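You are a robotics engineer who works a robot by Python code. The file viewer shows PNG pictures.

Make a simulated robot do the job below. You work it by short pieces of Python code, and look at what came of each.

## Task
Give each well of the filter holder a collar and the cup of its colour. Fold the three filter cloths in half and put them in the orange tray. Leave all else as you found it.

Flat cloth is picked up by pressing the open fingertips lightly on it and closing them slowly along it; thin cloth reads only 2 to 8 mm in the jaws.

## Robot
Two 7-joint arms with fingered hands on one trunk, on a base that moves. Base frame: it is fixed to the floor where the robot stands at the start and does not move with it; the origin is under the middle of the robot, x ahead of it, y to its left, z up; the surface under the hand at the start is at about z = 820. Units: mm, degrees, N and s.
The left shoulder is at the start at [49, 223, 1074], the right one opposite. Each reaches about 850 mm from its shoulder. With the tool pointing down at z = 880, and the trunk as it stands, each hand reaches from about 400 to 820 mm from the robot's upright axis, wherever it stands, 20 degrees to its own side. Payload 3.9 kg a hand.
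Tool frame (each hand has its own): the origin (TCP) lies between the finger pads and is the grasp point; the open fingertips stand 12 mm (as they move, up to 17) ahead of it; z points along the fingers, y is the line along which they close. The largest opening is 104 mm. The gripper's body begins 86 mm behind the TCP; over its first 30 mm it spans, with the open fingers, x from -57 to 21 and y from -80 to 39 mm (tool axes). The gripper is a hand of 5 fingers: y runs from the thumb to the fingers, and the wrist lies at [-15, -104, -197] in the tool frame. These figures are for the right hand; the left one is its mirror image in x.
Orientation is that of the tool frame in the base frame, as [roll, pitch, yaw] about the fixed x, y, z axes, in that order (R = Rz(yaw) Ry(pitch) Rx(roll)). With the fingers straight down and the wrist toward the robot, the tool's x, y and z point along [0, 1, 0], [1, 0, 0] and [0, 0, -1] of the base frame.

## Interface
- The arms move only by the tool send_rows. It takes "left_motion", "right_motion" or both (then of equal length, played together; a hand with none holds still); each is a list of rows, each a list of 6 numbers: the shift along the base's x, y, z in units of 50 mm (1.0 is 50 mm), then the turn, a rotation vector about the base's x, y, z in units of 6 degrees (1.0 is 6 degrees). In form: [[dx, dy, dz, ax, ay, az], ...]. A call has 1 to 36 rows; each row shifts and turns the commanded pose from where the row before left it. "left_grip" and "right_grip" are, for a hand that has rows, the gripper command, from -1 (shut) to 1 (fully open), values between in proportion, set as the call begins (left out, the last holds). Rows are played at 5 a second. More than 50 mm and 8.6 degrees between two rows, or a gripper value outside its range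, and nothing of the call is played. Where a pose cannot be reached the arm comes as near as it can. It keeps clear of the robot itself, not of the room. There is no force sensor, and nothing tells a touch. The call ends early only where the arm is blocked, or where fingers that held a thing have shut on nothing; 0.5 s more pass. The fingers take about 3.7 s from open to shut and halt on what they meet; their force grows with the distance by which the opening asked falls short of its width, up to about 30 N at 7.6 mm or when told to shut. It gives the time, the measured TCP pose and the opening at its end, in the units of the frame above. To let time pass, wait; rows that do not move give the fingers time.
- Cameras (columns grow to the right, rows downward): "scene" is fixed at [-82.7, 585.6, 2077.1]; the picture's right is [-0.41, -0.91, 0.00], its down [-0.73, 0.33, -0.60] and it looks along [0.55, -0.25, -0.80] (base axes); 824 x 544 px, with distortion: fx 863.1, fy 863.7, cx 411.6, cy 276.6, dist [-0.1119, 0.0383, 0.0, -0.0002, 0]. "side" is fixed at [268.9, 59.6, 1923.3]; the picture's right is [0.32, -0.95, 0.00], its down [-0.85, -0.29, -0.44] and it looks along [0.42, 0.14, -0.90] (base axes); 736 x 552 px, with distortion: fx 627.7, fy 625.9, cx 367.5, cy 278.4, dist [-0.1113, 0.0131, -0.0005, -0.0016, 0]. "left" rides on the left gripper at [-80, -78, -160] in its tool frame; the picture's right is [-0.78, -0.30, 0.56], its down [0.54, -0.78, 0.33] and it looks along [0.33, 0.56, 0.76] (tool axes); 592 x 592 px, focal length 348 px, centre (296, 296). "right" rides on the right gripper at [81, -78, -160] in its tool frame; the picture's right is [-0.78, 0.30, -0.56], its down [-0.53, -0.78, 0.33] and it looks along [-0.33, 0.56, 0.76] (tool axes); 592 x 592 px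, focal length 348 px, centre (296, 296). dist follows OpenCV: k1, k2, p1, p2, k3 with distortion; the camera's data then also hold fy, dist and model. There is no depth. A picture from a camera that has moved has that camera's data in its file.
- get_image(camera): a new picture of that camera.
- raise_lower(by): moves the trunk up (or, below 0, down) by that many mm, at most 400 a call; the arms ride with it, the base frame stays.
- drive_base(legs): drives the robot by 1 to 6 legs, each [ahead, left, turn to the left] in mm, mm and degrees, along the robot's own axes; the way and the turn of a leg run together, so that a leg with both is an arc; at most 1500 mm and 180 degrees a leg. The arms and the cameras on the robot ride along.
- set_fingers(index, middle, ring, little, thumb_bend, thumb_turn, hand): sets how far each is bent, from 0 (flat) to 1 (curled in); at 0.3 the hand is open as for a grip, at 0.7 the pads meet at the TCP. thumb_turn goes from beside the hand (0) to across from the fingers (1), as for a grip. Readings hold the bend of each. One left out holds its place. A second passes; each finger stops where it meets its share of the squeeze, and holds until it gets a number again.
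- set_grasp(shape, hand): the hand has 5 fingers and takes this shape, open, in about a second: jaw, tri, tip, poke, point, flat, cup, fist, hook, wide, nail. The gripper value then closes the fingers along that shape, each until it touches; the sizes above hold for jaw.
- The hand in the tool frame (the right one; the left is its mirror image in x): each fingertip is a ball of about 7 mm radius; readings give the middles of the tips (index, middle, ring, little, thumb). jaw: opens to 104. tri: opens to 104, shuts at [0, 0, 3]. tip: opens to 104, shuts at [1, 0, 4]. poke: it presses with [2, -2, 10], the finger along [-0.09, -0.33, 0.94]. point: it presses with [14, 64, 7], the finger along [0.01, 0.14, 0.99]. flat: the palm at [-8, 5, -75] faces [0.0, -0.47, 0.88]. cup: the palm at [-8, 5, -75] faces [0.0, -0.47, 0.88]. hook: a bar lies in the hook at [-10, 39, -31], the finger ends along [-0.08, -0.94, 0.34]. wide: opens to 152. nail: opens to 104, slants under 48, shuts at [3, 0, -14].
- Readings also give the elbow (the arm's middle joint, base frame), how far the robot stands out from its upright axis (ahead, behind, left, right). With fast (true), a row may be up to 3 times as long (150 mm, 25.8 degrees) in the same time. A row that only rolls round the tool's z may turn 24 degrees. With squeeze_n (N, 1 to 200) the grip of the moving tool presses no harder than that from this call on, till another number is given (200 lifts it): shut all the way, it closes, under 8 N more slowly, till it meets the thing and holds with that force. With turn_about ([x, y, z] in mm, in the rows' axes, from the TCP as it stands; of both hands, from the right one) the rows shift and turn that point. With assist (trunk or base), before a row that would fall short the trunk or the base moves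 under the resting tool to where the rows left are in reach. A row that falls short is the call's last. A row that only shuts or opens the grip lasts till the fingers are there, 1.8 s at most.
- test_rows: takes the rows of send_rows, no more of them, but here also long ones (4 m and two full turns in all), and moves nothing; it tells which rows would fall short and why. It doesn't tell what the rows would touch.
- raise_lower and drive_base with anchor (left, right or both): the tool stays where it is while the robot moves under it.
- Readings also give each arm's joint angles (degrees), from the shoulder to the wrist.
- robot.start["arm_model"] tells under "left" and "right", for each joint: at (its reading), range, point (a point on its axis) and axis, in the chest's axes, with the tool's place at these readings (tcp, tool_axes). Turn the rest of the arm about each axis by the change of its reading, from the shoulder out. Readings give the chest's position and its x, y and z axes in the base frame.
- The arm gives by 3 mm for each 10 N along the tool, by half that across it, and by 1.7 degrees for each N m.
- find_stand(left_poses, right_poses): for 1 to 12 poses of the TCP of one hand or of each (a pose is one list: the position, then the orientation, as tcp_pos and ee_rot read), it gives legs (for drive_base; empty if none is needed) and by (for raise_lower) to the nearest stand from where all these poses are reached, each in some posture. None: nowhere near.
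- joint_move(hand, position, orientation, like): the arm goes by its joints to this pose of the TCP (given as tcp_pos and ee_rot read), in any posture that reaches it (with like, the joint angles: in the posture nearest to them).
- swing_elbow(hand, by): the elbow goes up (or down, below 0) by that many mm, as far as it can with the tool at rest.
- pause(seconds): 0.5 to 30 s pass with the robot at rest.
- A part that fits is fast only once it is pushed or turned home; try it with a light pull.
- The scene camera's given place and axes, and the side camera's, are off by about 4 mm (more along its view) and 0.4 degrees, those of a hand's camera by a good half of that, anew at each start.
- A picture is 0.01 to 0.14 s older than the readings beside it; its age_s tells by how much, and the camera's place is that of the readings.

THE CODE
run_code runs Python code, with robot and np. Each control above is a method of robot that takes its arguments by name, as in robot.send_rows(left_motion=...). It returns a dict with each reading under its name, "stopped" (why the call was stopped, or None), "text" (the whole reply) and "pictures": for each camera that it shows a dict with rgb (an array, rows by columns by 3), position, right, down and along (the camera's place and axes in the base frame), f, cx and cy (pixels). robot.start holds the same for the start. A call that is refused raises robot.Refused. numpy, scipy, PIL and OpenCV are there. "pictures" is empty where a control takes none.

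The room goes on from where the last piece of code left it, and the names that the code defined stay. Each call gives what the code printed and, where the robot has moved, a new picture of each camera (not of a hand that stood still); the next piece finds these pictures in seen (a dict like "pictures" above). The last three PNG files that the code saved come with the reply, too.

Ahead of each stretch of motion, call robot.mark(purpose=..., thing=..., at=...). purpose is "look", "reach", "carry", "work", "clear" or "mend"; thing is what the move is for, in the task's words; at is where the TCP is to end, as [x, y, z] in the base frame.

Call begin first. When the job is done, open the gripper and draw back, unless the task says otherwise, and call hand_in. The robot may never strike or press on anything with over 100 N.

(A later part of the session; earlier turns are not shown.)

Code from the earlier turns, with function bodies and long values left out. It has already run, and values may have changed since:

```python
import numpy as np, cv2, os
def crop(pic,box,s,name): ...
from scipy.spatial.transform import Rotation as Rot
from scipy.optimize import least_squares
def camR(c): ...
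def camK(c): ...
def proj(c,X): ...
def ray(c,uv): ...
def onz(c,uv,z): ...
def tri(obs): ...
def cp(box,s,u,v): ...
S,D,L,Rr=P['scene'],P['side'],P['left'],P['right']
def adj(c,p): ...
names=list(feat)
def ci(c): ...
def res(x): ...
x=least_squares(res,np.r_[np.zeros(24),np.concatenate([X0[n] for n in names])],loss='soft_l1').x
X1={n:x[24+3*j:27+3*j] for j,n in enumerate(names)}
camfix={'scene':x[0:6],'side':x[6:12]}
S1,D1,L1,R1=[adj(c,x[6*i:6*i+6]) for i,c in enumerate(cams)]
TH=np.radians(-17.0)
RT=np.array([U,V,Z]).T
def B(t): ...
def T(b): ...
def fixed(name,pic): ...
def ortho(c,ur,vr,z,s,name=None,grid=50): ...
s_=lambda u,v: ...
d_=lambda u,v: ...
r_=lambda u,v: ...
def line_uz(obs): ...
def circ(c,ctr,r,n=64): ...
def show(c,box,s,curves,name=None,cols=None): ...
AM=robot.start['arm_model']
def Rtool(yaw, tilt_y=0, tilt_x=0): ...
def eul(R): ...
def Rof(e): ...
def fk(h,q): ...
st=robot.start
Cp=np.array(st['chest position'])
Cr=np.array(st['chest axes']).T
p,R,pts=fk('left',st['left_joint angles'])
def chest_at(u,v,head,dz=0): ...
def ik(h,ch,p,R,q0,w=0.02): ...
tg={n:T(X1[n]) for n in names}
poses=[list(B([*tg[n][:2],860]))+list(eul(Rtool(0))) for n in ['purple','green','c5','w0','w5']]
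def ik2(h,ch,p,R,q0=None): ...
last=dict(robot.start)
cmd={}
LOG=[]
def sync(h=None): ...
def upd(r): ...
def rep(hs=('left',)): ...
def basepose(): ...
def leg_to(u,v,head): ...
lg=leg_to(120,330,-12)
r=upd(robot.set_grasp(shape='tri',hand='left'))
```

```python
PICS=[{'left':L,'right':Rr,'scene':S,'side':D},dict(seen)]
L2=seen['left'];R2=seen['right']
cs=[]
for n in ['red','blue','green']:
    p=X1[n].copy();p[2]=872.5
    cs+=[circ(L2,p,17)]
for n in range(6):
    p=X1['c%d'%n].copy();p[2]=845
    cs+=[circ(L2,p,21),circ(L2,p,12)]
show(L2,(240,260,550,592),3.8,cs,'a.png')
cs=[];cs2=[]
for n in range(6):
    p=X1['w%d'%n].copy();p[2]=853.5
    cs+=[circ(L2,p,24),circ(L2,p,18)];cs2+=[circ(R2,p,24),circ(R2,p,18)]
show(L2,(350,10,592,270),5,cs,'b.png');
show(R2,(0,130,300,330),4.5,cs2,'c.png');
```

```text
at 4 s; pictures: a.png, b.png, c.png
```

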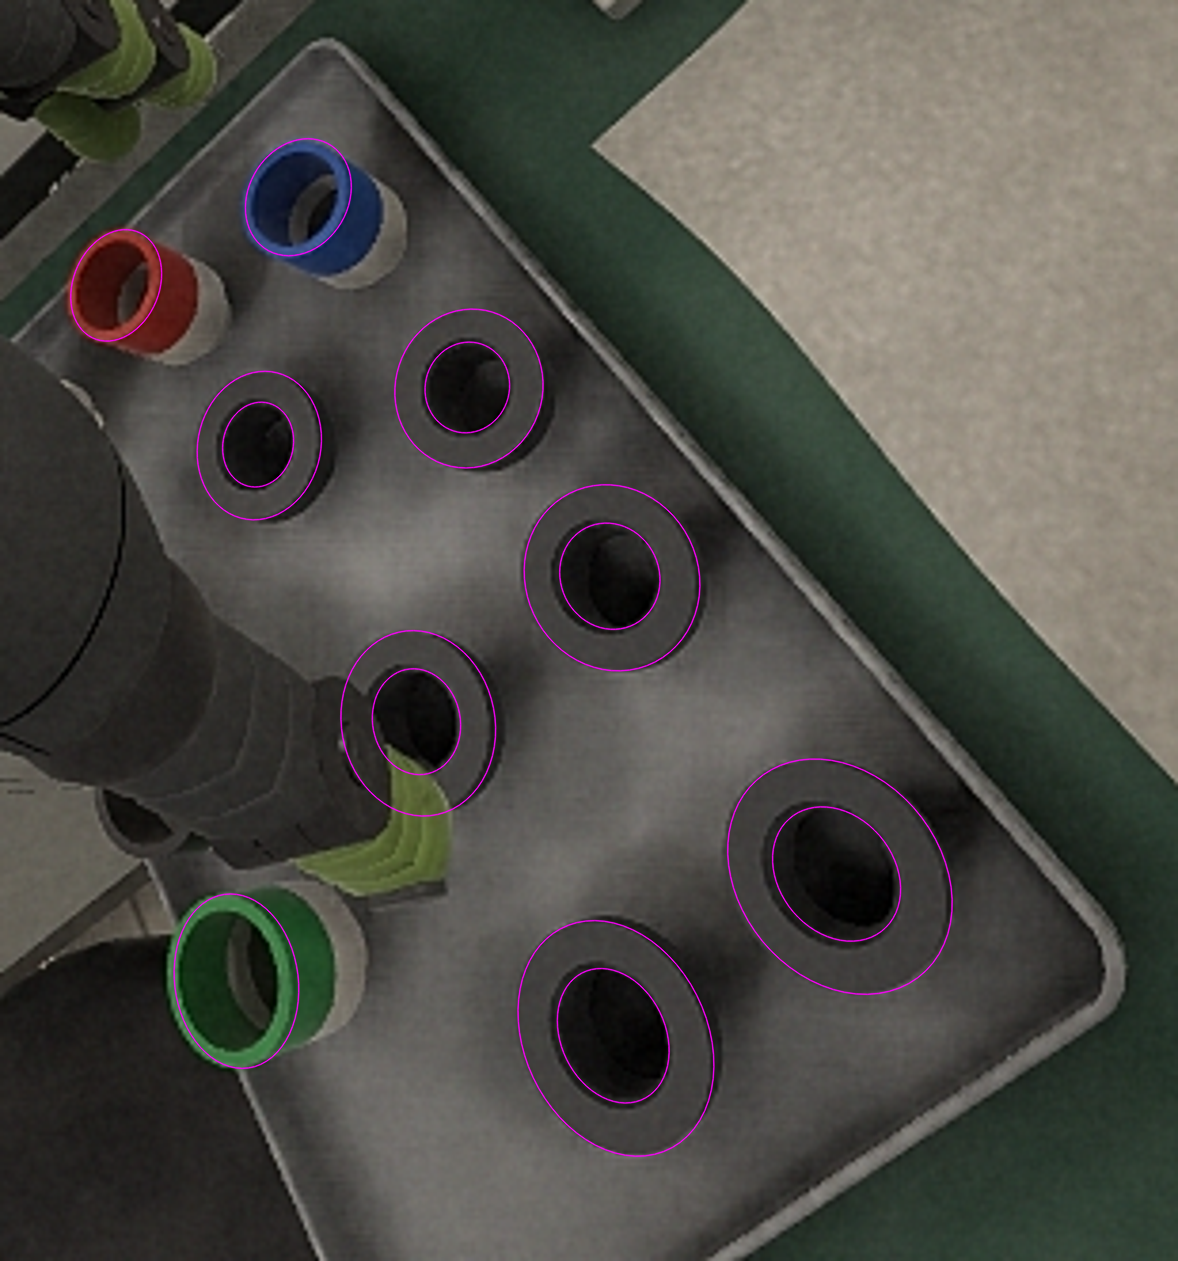

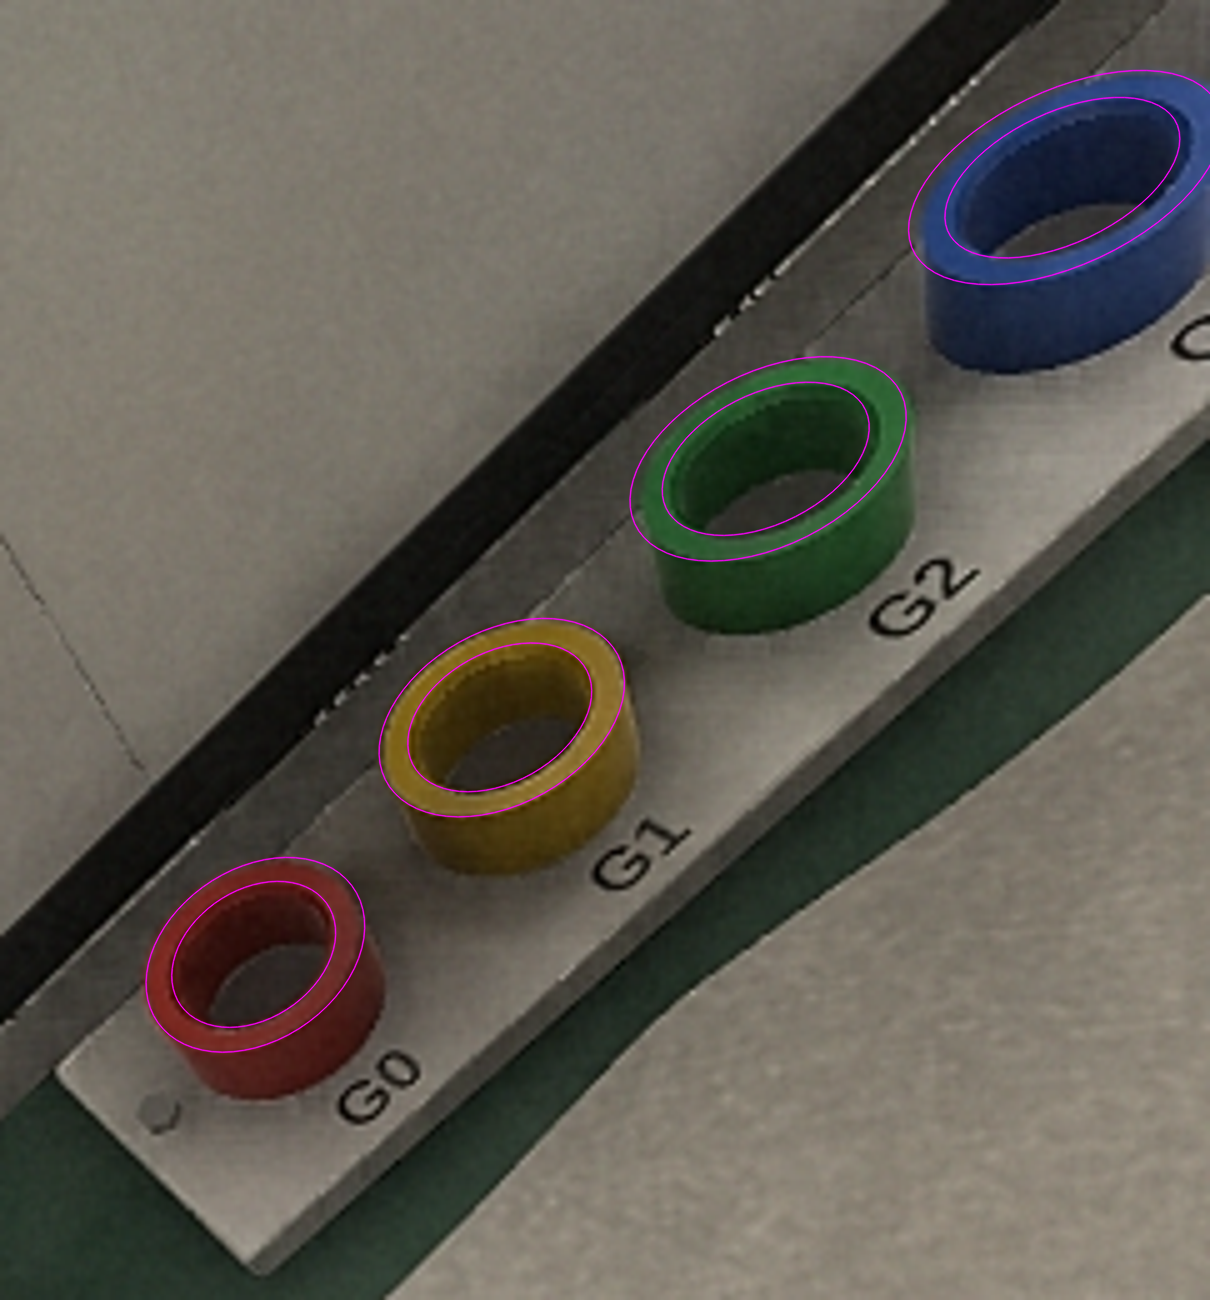

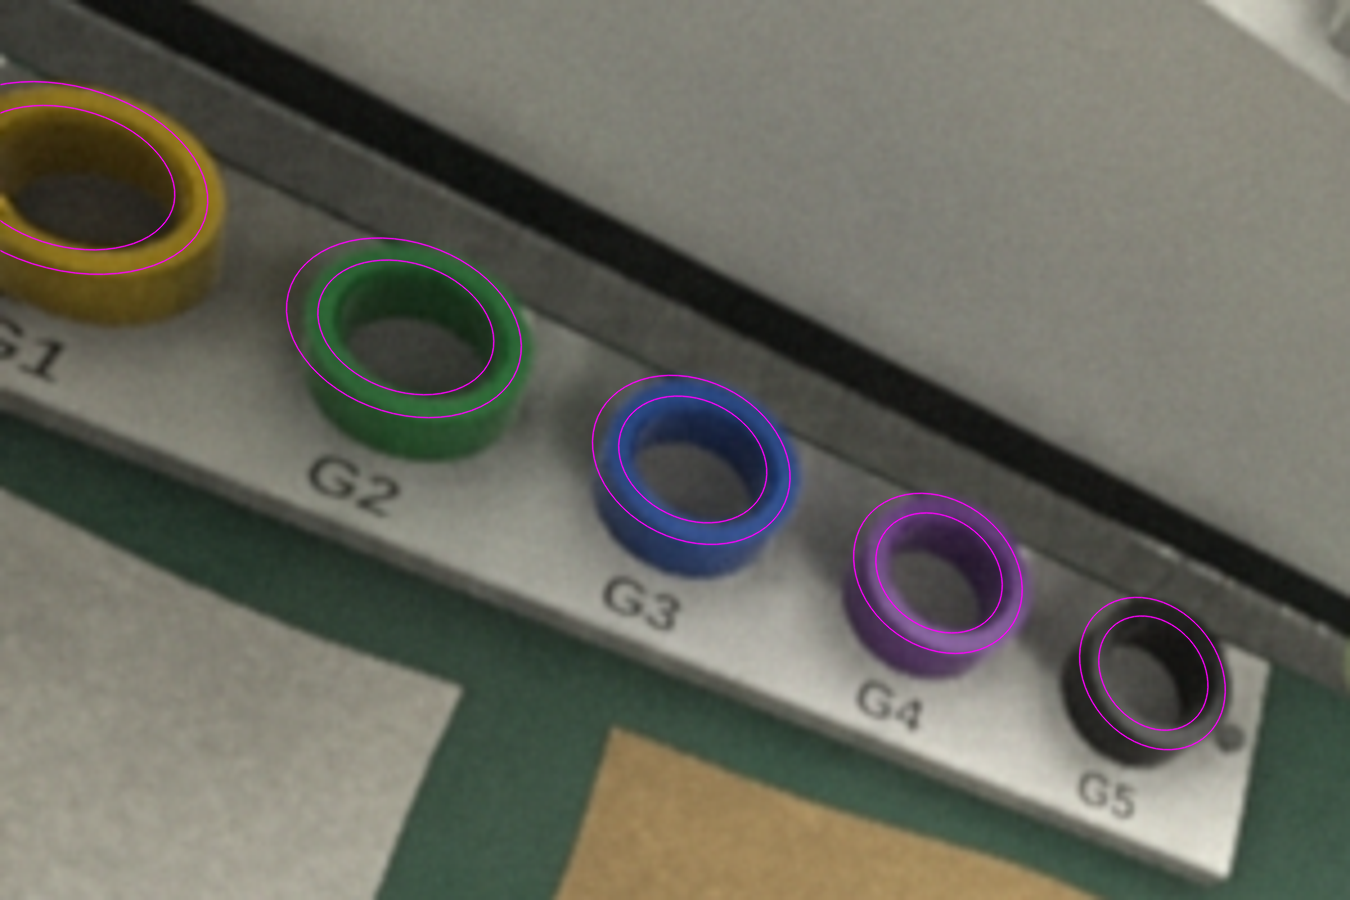

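```python
from scipy.ndimage import map_coordinates, gaussian_filter
def tooladj(c,p):
    # p: shift and turn in the camera's own axes
    M=camR(c); c2=dict(c); c2['position']=c['position']+p[:3]@M
    M2=Rot.from_rotvec(np.radians(p[3:6])).as_matrix().T@M
    c2['right'],c2['down'],c2['along']=M2; return c2
def smooth(c):
    if '_sm' not in c:
        im=np.sqrt(c['rgb'].astype(np.float32))*16
        c['_sm']=np.stack([gaussian_filter(im[...,k],0.6) for k in range(3)],-1)
    return c['_sm']
def ringpts(ctr,r,a,axis=None):
    d=np.c_[np.cos(a),np.sin(a),0*a]@RT.T
    if axis is not None: d=d@axis.T
    return np.array(ctr)+r*d
def edges(c,raw,ctr,r,a,w=2.0,thr=3.0,axis=None):
    im=smooth(raw); p=proj(c,ringpts(ctr,r,a,axis)); t=proj(c,ringpts(ctr,r,a+1e-3,axis))-p
    n=np.c_[t[:,1],-t[:,0]]; n/=np.linalg.norm(n,axis=1,keepdims=True)
    ss=np.arange(-w-0.5,w+0.51,0.125); tt=t/np.linalg.norm(t,axis=1,keepdims=True)
    prof=0
    for o in (-1,0,1):
        q=p[:,None]+n[:,None]*ss[None,:,None]+tt[:,None]*o*0.7
        prof=prof+np.stack([map_coordinates(im[...,k],[q[...,1],q[...,0]],order=1,mode='nearest') for k in range(3)],-1)/3
    g=np.linalg.norm(prof[:,8:]-prof[:,:-8],axis=2); g=gaussian_filter(g,(0,1.5)); s2=ss[4:-4]
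    k=g.argmax(1); ok=(k>0)&(k<len(s2)-1)&(g.max(1)>thr)&(p[:,0]>3)&(p[:,1]>3)&(p[:,0]<im.shape[1]-4)&(p[:,1]<im.shape[0]-4)
    return a[ok],(p+n*s2[k][:,None])[ok],n[ok]
def farside(c,ctr,half=85,n=40):
    d=T(np.array(ctr)-c['position']); a0=np.arctan2(d[1],d[0]); return a0+np.radians(np.linspace(-half,half,n))
def nearside(c,ctr,half=80,n=30): return farside(c,ctr,half,n)+np.pi
cupn=['purple','red','blue','yellow','black','green']
par={'he_left':np.zeros(6),'he_right':np.zeros(6),'scene':camfix['scene'].copy(),'side':camfix['side'].copy(),
     'well':np.array([768.,589.,67.8,0.,853.5]),'wr':np.array([24.,18.5,23.5]),'cz':np.array([845.,21.,13.]),'uz':np.array([872.5,17.])}
for n in cupn+['c%d'%i for i in range(6)]: par[n]=tg[n][:2].copy()
shots=[('left',L,['w0','w1']+cupn+['c0','c1','c2','c3','c5']),('right',Rr,['w%d'%i for i in range(6)]),('scene',S,['w%d'%i for i in range(6)]+cupn+['c%d'%i for i in range(6)]),('side',D,['w%d'%i for i in range(6)]+cupn+['c%d'%i for i in range(6)]),
       ('left',L2,['w0','w1','w2','w3','red','blue','green','c0','c1','c3','c4','c5']),('right',R2,['w%d'%i for i in range(1,6)])]
for i in range(len(shots)): par['pose%d'%i]=np.zeros(6)
def camof(par,i):
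    k,c,_=shots[i]
    if k in('scene','side'): return adj(c,par[k])
    return adj(tooladj(c,par['he_'+k]),par['pose%d'%i])
def wellc(par,i):
    w=par['well']; return np.array([w[0]+w[3]*i,w[1]-w[2]*i,w[4]])
def ring_of(par,n,kind):
    if n[0]=='w':
        p=wellc(par,int(n[1]))
        if kind=='o': return B(p),par['wr'][0]
        if kind=='b': return B(p-[0,0,par['wr'][2]]),par['wr'][0]
        return B(p),par['wr'][1]
    if n in cupn: return B([*par[n],par['uz'][0]]),par['uz'][1]
    return B([*par[n],par['cz'][0]]),par['cz'][1 if kind=='o' else 2]
def collect(par,w):
    E=[]
    for i,(k,raw,ns) in enumerate(shots):
        c=camof(par,i)
        for n in ns:
            kinds=['o','b'] if n[0]=='w' else (['o'] if n in cupn else ['o','i'])
            for kind in kinds:
                ctr,r=ring_of(par,n,kind)
                if kind=='b': a=nearside(c,ctr,75)
                elif kind=='i': a=nearside(c,ctr,80) if k in('scene','side') or raw is L else np.linspace(0,2*np.pi,40,endpoint=False)
                elif n[0]=='c' and k=='left': a=np.linspace(0,2*np.pi,50,endpoint=False)
                else: a=farside(c,ctr,90)
                if n[0]=='c' and k in('scene','side'): continue
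                E.append((i,n,kind)+edges(c,raw,ctr,r,a,w))
    return E
def solve(par,E,free=None,extra=None):
    keys=[k for k in par if free is None or k in free]; sz=[len(par[k]) for k in keys]
    def unpack(x):
        p=dict(par);o=0
        for k,s in zip(keys,sz): p[k]=x[o:o+s];o+=s
        return p
    def f(x):
        p=unpack(x);cs=[camof(p,i) for i in range(len(shots))];r=[]
        for i,n,kind,a,q,nn in E:
            if len(a): r.append(((proj(cs[i],ringpts(*ring_of(p,n,kind),a))-q)*nn).sum(1)/0.35)
        r=np.concatenate(r); r=np.sign(r)*np.sqrt(2*(np.sqrt(1+r*r)-1))*0.4
        pr=[]
        for k in p:
            if k.startswith('he_'): pr+=[p[k][:3]/1.7,p[k][3:]/0.17]
            if k in('scene','side'): pr+=[p[k][:3]/3,p[k][3:]/0.3]
            if k.startswith('pose'): pr+=[p[k][:3]/0.4,p[k][3:]/0.05]
        if extra: pr+=extra(p,cs)
        return np.concatenate([r]+pr)
    s=least_squares(f,np.concatenate([par[k] for k in keys]),max_nfev=15)
    return unpack(s.x),s
par['he_right']=np.r_[camR(Rr)@x[18:21],camR(Rr)@x[21:24]]
for w in (3,1.5,1.2):
    E=collect(par,w); par,s=solve(par,E)
np.set_printoptions(precision=2)
for k,v in par.items(): print(k,v)
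def overlay(i,box,sc,name):
    c=camof(par,i);cs=[]
    for j,n,kind,a,q,nn in E:
        if j==i: cs.append(circ(c,*ring_of(par,n,kind)))
    return show(c,box,sc,cs,name)
overlay(4,(240,260,550,592),3.8,'a.png');overlay(4,(350,10,592,270),5,'b.png');overlay(5,(0,130,300,330),4.5,'c.png');
```

```text
he_left [ 1.28 -1.39  0.26 -0.17 -0.   -0.05]
he_right [-1.43  0.75 -1.93 -0.18 -0.08  0.  ]
scene [-1.46 -0.11  1.02  0.07 -0.06 -0.33]
side [ 1.99  0.73 -0.93  0.11  0.04 -0.18]
well [768.17 588.98  67.99  -0.3  852.99]
wr [2.31e+01 5.87e+09 2.27e+01]
cz [844.42  20.94  12.93]
uz [871.9   13.32]
purple [740.84 852.7 ]
red [742.85 792.75]
blue [721.52 731.58]
yellow [668.97 850.61]
black [621.44 850.09]
green [574.46 850.85]
c0 [686.41 789.91]
c1 [658.31 729.31]
c2 [601.27 790.93]
c3 [599.99 728.81]
c4 [526.63 786.73]
c5 [528.12 727.01]
pose0 [ 0.07 -0.07 -0.    0.02  0.02 -0.02]
pose1 [-0.1  -0.06 -0.08 -0.01  0.02 -0.02]
pose2 [-0. -0. -0.  0. -0. -0.]
pose3 [-0.  0.  0. -0.  0.  0.]
pose4 [-0.03 -0.01 -0.02 -0.02 -0.    0.03]
pose5 [ 0.05  0.13  0.1   0.01 -0.01  0.01]
at 4 s; pictures: a.png, b.png, c.png
```

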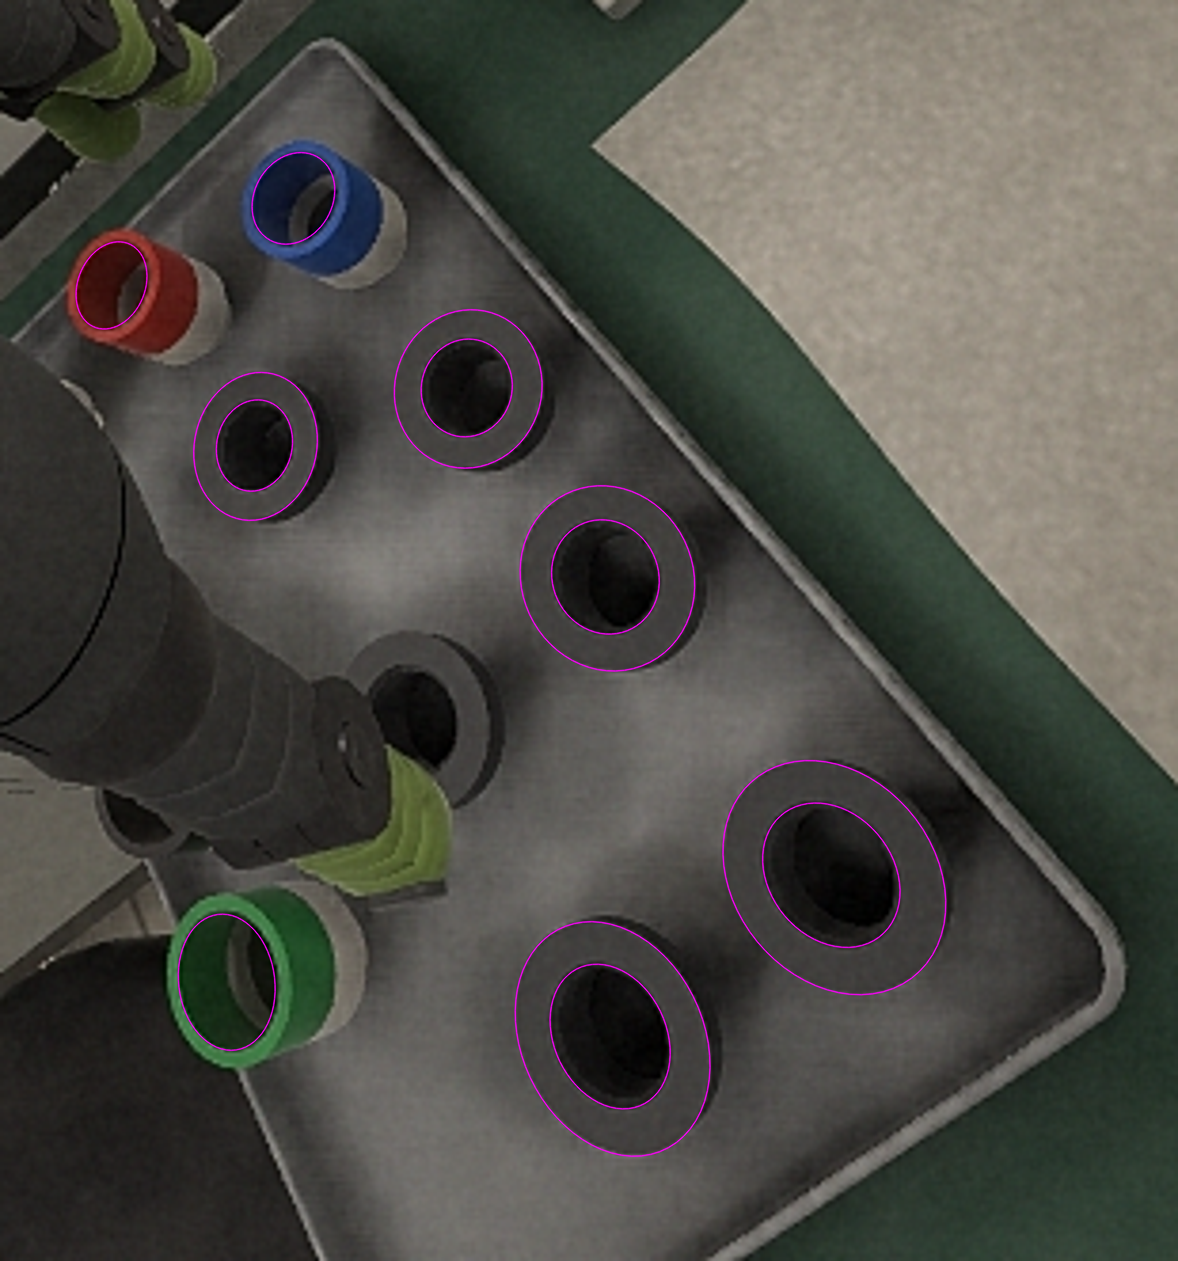

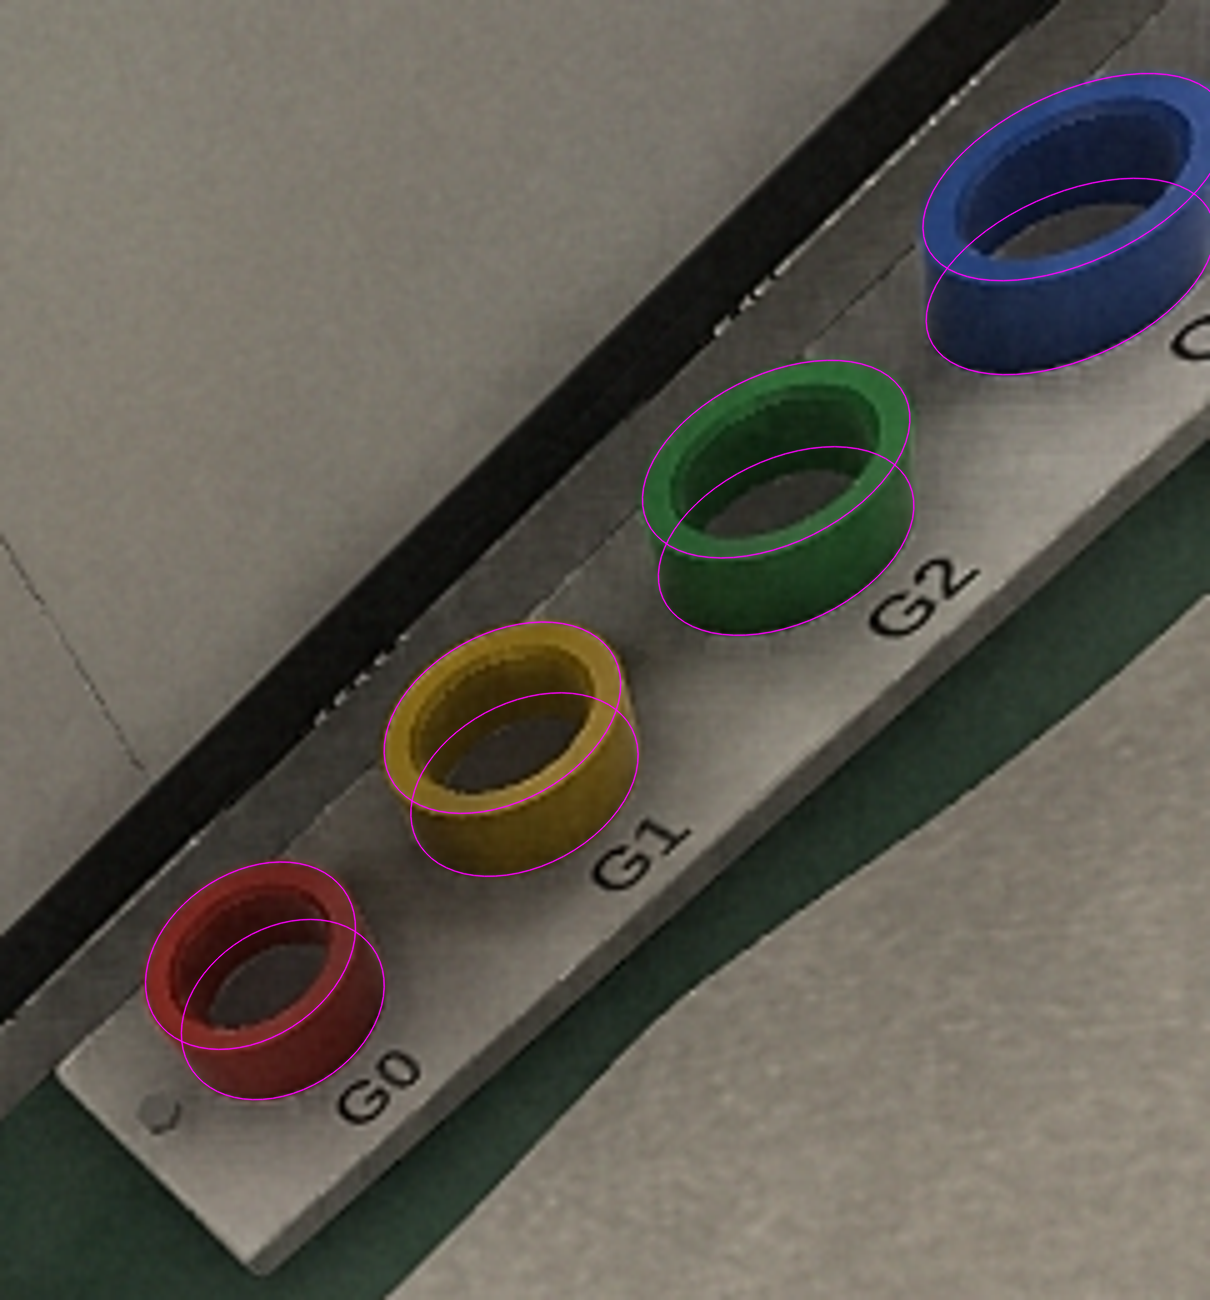

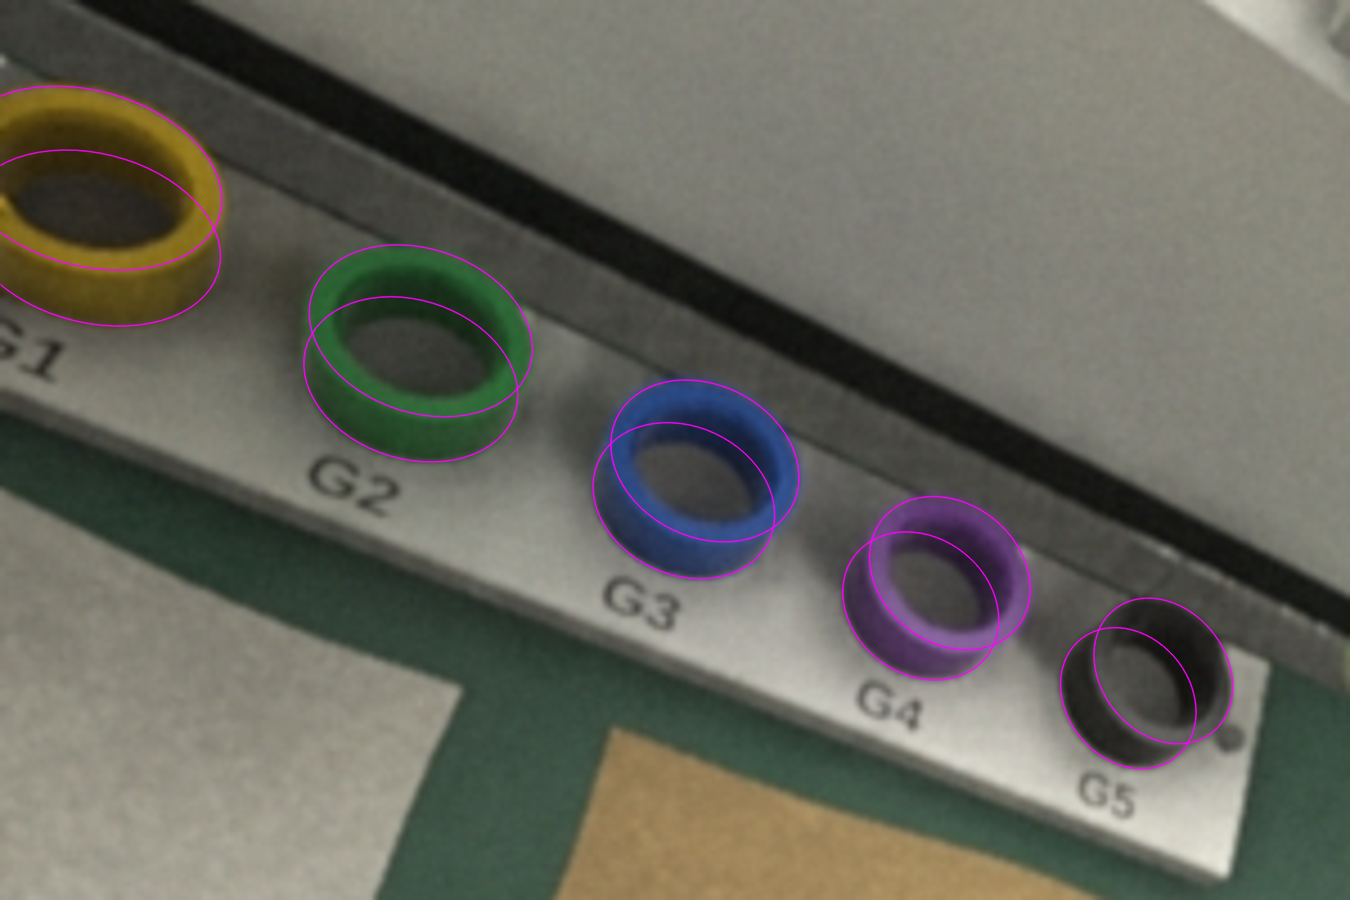

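```python
par['wr'][1]=18.0
camfix={'scene':par['scene'],'side':par['side']}
def fixed(name,pic): return adj(pic,par[name]) if name in('scene','side') else tooladj(pic,par['he_'+name])
L1=camof(par,0);L2f=camof(par,4);S1=camof(par,2);D1=camof(par,3);R1=camof(par,1);R2f=camof(par,5)
def arc(c,ctr,r,half=90): return proj(c,ringpts(ctr,r,nearside(c,ctr,half)))
Lb=dict(L1);Lb['rgb']=np.clip((L['rgb']/255.)**0.7*300,0,255).astype(np.uint8)
cs=[]
for n in ['c5','c1']:
    p=B([*par[n],844.4]); cs+=[arc(L1,p-[0,0,10],21),arc(L1,p-[0,0,22],16)]
for n in ['blue','yellow']:
    p=B([*par[n],871.9]); cs+=[circ(L1,p,16.5),arc(L1,p-[0,0,22],16.5),arc(L1,p-[0,0,38],16.5),arc(L1,p-[0,0,49.5],11)]
show(Lb,(220,100,300,245),10,cs,'a.png');show(Lb,(185,130,245,240),10,cs,'b.png')
# tray rim
print('rim right',[T(onz(L2f,cp((240,260),3.8,760,530),z)) for z in (830,835,840)],[T(onz(L1,cp((170,85),6,680,600),z)) for z in (830,835,840)])
print('rim near',[T(onz(L2f,cp((240,260),3.8,900,1138),z)) for z in (830,835,840)],[T(onz(L1,cp((170,85),6,570,957),z)) for z in (830,835,840)])
print('rim far',[T(onz(L2f,cp((240,260),3.8,220,137),z)) for z in (830,835,840)],[T(onz(L1,cp((170,85),6,560,130),z)) for z in (830,835,840)])
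print('rim left',[T(onz(L2f,cp((240,260),3.8,280,1160),z)) for z in (830,835,840)])
print('seam',T(tri([(S1,cp((240,0),3.5,238,551)),(D1,cp((300,0),3.3,206,470)),(L2f,(312,51))])[0]))
print('black top',line_uz([(S1,cp((240,0),3.5,560,737)),(L2f,cp((350,10),5,600,340)),(R2f,cp((0,130),4.5,700,262))]))
print('black bot',line_uz([(S1,cp((240,0),3.5,560,765)),(L2f,cp((350,10),5,600,442)),(R2f,cp((0,130),4.5,700,308))]))
crop(seen['side'],(90,100,290,240),6,'c.png')
```

```text
rim right [array([590.19, 694.99, 830.  ]), array([589.14, 694.41, 835.  ]), array([588.1 , 693.83, 840.  ])] [array([585.27, 698.38, 830.  ]), array([579.6 , 695.06, 835.  ]), array([573.94, 691.75, 840.  ])]
rim near [array([487.06, 750.  , 830.  ]), array([487.53, 748.61, 835.  ]), array([488.01, 747.22, 840.  ])] [array([491.96, 736.16, 830.  ]), array([487.66, 732.29, 835.  ]), array([483.37, 728.41, 840.  ])]
rim far [array([787.78, 750.87, 830.  ]), array([783.83, 749.46, 835.  ]), array([779.87, 748.06, 840.  ])] [array([794.75, 733.64, 830.  ]), array([786.01, 729.81, 835.  ]), array([777.27, 725.97, 840.  ])]
rim left [array([543.06, 884.05, 830.  ]), array([542.7 , 880.68, 835.  ]), array([542.35, 877.32, 840.  ])]
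seam [ 830.73  570.58 1005.91]
black top (array([819.86, 856.35]), array([ 1.49, -0.81, -0.68]))
black bot (array([847.89, 800.85]), array([ 1.54, -1.2 , -0.34]))
at 4 s; pictures: a.png, b.png, c.png
```

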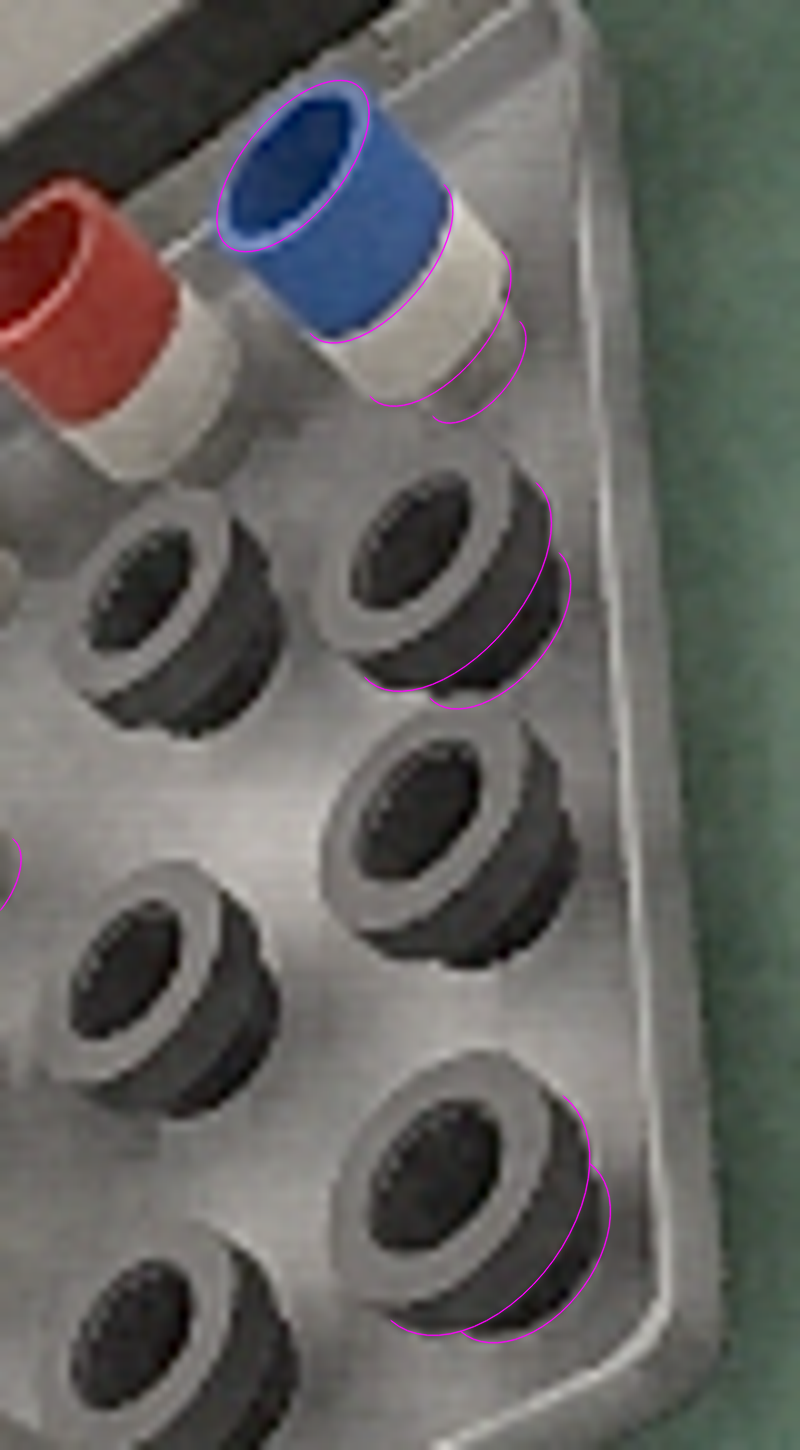

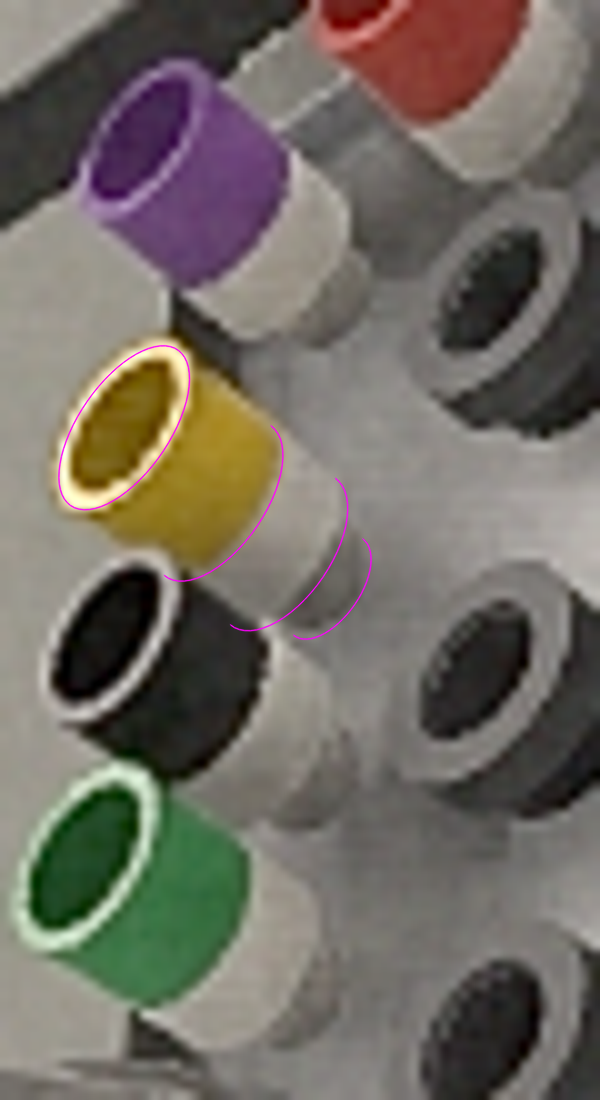

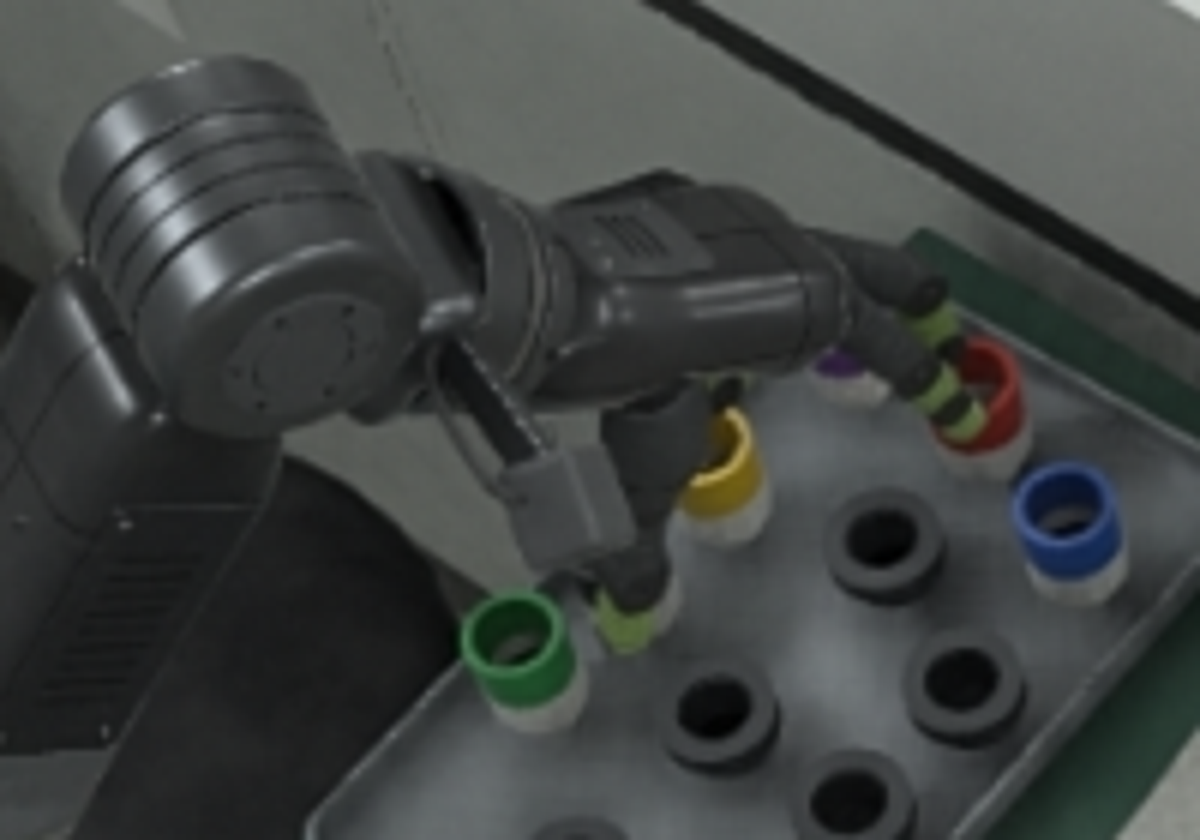

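```python
np.set_printoptions(precision=1)
from scipy.spatial.transform import Slerp
def W(u,v,z,yaw=None,R=None,r=30,vm=42):
    # a waypoint in the bench frame; r: corner radius; vm: top speed (mm a row) on the way to it
    return dict(p=B([u,v,z]),R=(R if R is not None else (None if yaw is None else Rtool(yaw))),r=r,vm=vm)
def plan(p0,R0,wps,acc=14,vend=5,v0=8):
    ps=[np.array(p0,float)]+[w['p'] for w in wps]; Rs=[R0]
    for w in wps: Rs.append(w['R'] if w['R'] is not None else Rs[-1])
    n=len(wps); sl=Slerp(np.arange(n+1),Rot.from_matrix(np.array(Rs)))
    Ls=[max(np.linalg.norm(ps[i+1]-ps[i]),1e-6) for i in range(n)]
    rr=[0]+[min(wps[i]['r'],Ls[i]*(0.5 if i>0 else 0.9),Ls[i+1]*(0.5 if i+1<n-1 else 0.9)) for i in range(n-1)]+[0]
    Pd=[];Sd=[];Vd=[]
    for i in range(n):
        d=(ps[i+1]-ps[i])/Ls[i]
        for t in np.linspace(rr[i],Ls[i]-rr[i+1],60): Pd.append(ps[i]+d*t);Sd.append(i+t/Ls[i]);Vd.append(wps[i]['vm'])
        if i<n-1 and rr[i+1]>0:
            d2=(ps[i+2]-ps[i+1])/Ls[i+1];r=rr[i+1];a,b,c=ps[i+1]-d*r,ps[i+1],ps[i+1]+d2*r
            ang=np.arccos(np.clip(d@d2,-1,1)); vc=max(8,np.sqrt(1.3*acc*r/max(np.tan(ang/2),0.05)))
            for t in np.linspace(0,1,30):
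                Pd.append((1-t)**2*a+2*t*(1-t)*b+t*t*c);Sd.append(i+1-(1-t)**2*r/Ls[i]+t*t*r/Ls[i+1]);Vd.append(min(vc,max(wps[i]['vm'],wps[i+1]['vm'])))
    Pd=np.array(Pd);Sd=np.clip(Sd,0,n);Rd=sl(Sd);Vd=np.array(Vd,float)
    ds=np.maximum(np.linalg.norm(np.diff(Pd,axis=0),axis=1),np.degrees((Rd[1:]*Rd[:-1].inv()).magnitude())*42/7.5)
    v=Vd.copy();v[0]=min(v[0],v0);v[-1]=min(v[-1],vend)
    for i in range(1,len(v)): v[i]=min(v[i],np.sqrt(v[i-1]**2+2*acc*ds[i-1]))
    for i in range(len(v)-2,-1,-1): v[i]=min(v[i],np.sqrt(v[i+1]**2+2*acc*ds[i]))
    t=np.r_[0,np.cumsum(ds/((v[1:]+v[:-1])/2)+1e-9)]
    return t,Pd,Sd,sl
def sample(pl,N):
    t,Pd,Sd,sl=pl; tt=np.linspace(0,t[-1],N+1)
    return np.stack([np.interp(tt,t,Pd[:,k]) for k in range(3)],1),sl(np.interp(tt,t,Sd))
def torows(p,R):
    return np.c_[np.diff(p,axis=0)/50,np.degrees((R[1:]*R[:-1].inv()).as_rotvec())/6].tolist()
def mkrows(left=None,right=None,nmin=1,**k):
    pls={h:plan(*cmd[h],w,**k) for h,w in (('left',left),('right',right)) if w}
    N=max(nmin,max(int(np.ceil(p[0][-1]-0.05)) for p in pls.values()))
    return {h:sample(p,N) for h,p in pls.items()}
def test(left=None,right=None,**k):
    sm=mkrows(left,right,**k); r=robot.test_rows(**{h+'_motion':torows(*s) for h,s in sm.items()}); print(len(list(sm.values())[0][0])-1,'rows:',r['text']); return r
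def play(sm,lg=None,rg=None,sq=None,**ex):
    kw={h+'_motion':torows(*s) for h,s in sm.items()}
    if lg is not None: kw['left_grip']=lg
    if rg is not None: kw['right_grip']=rg
    if sq is not None: kw['squeeze_n']=sq
    r=upd(robot.send_rows(**kw,**ex))
    for h,s in sm.items(): cmd[h]=[s[0][-1].copy(),s[1][-1].as_matrix()]
    LOG.append(r)
    if r.get('stopped'):
        print(r['text']); sync(); raise RuntimeError('stopped')
    return r
def go(left=None,right=None,lg=None,rg=None,sq=None,**k): return play(mkrows(left,right,**k),lg,rg,sq)
def grip(lg=None,rg=None,sq=None,n=1):
    sm={h:(np.repeat([cmd[h][0]],n+1,0),Rot.from_matrix(np.repeat([cmd[h][1]],n+1,0))) for h,g in(('left',lg),('right',rg)) if g is not None}
    return play(sm,lg,rg,sq)
G=lambda mm: float(mm/52-1)
def mark(p,thing,t): robot.mark(purpose=p,thing=thing,at=[round(float(a),1) for a in B(t)])
sync()
test(left=[W(*par['c5'],915,15),W(*par['c5'],885)],right=[W(560,-20,1000,75)])
ch=(np.array(last['chest position']),np.array(last['chest axes']).T)
print(ik('right',ch,B([560,-20,1000]),Rtool(75),np.array(last['right_joint angles'])))
cR=dict(R2); Rt=Rtool(75); R0=Rof(last['right_ee_rot']); dR=Rt@R0.T
cR['position']=B([560,-20,1000])+dR@(R2['position']-np.array(last['right_tcp_pos']))
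for k in('right','down','along'): cR[k]=dR@R2[k]
print(proj(cR,[B(wellc(par,i)) for i in range(6)]))
```

```text
14 rows: every row is in reach
left fingertips at the last pose, as now bent (base frame): [[774.0, 530.0, 883.0], [776.0, 547.0, 882.0], [709.0, 566.0, 937.0], [709.0, 578.0, 942.0], [657.0, 542.0, 884.0]]
right fingertips at the last pose, as now bent (base frame): [[554.0, -131.0, 998.0], [569.0, -139.0, 997.0], [583.0, -148.0, 1001.0], [595.0, -157.0, 1020.0], [497.0, -233.0, 999.0]]
(array([ 87.8,  50.7, -50.6,  83. , 110. , -97.9, -48.7]), np.float64(0.016707616840956906))
[[367.5  95.2]
 [367.6 118.1]
 [367.7 143.3]
 [367.9 171.1]
 [368.  202.1]
 [368.2 236.7]]
at 4 s; pictures: scene, side
```

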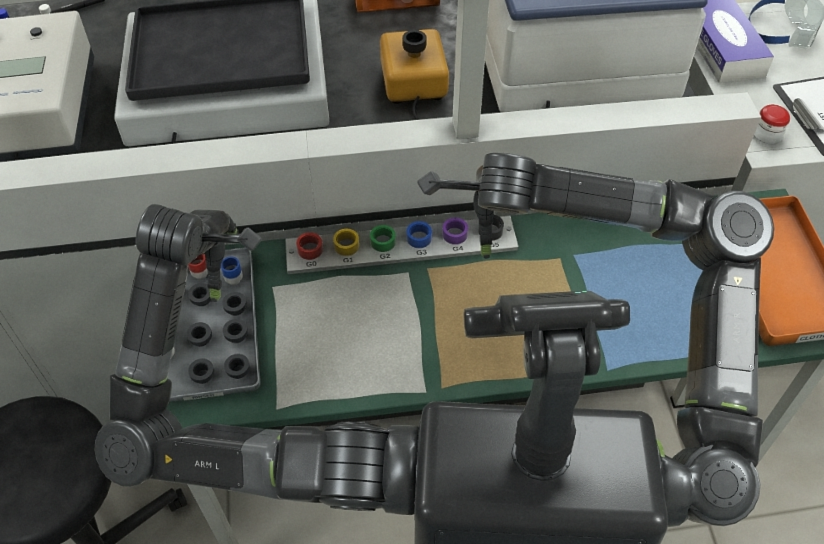

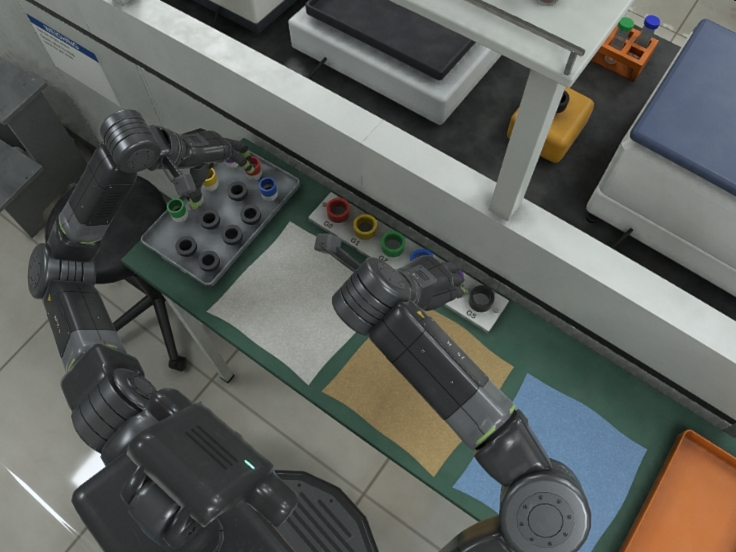

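```python
mark('reach','collar',[*par['c5'],848])
r=go(left=[W(*par['c5'],915,15),W(*par['c5'],880)],right=[W(610,-15,975,65)],lg=G(54))
rep(('left','right'));print(last['left_fingertips'],last['left_bend'],last['chest position'],basepose())
```

```text
left t=7.6 tcp [527.2 726.6 881.3] cmd [528.1 727.  880. ] yaw 15.1 rot err [-0.  -0.2  0.1] gap 53.7 q [-16.  53.  50. 137.  52. -98.  35.] elbow [202. 821. 901.]
right t=7.6 tcp [609.3 -14.8 976. ] cmd [610. -15. 975.] yaw 64.9 rot err [ 0.  -0.  -0.1] gap 103.7 q [ 96.  50. -68.  78. 112. -84. -46.] elbow [ 296. -173. 1075.]
[[-8.6, 34.0, 4.0], [9.7, 33.7, 4.2], [24.3, -6.9, -56.6], [35.5, -7.5, -61.7], [0.0, -35.0, 2.9]] [0.49, 0.49, 0.95, 0.96, 0.49, 1.0] [220.1, 280.3, 1079.4] [117.7 335.1 -11.4]
at 8 s; pictures: scene, right, left, side
```

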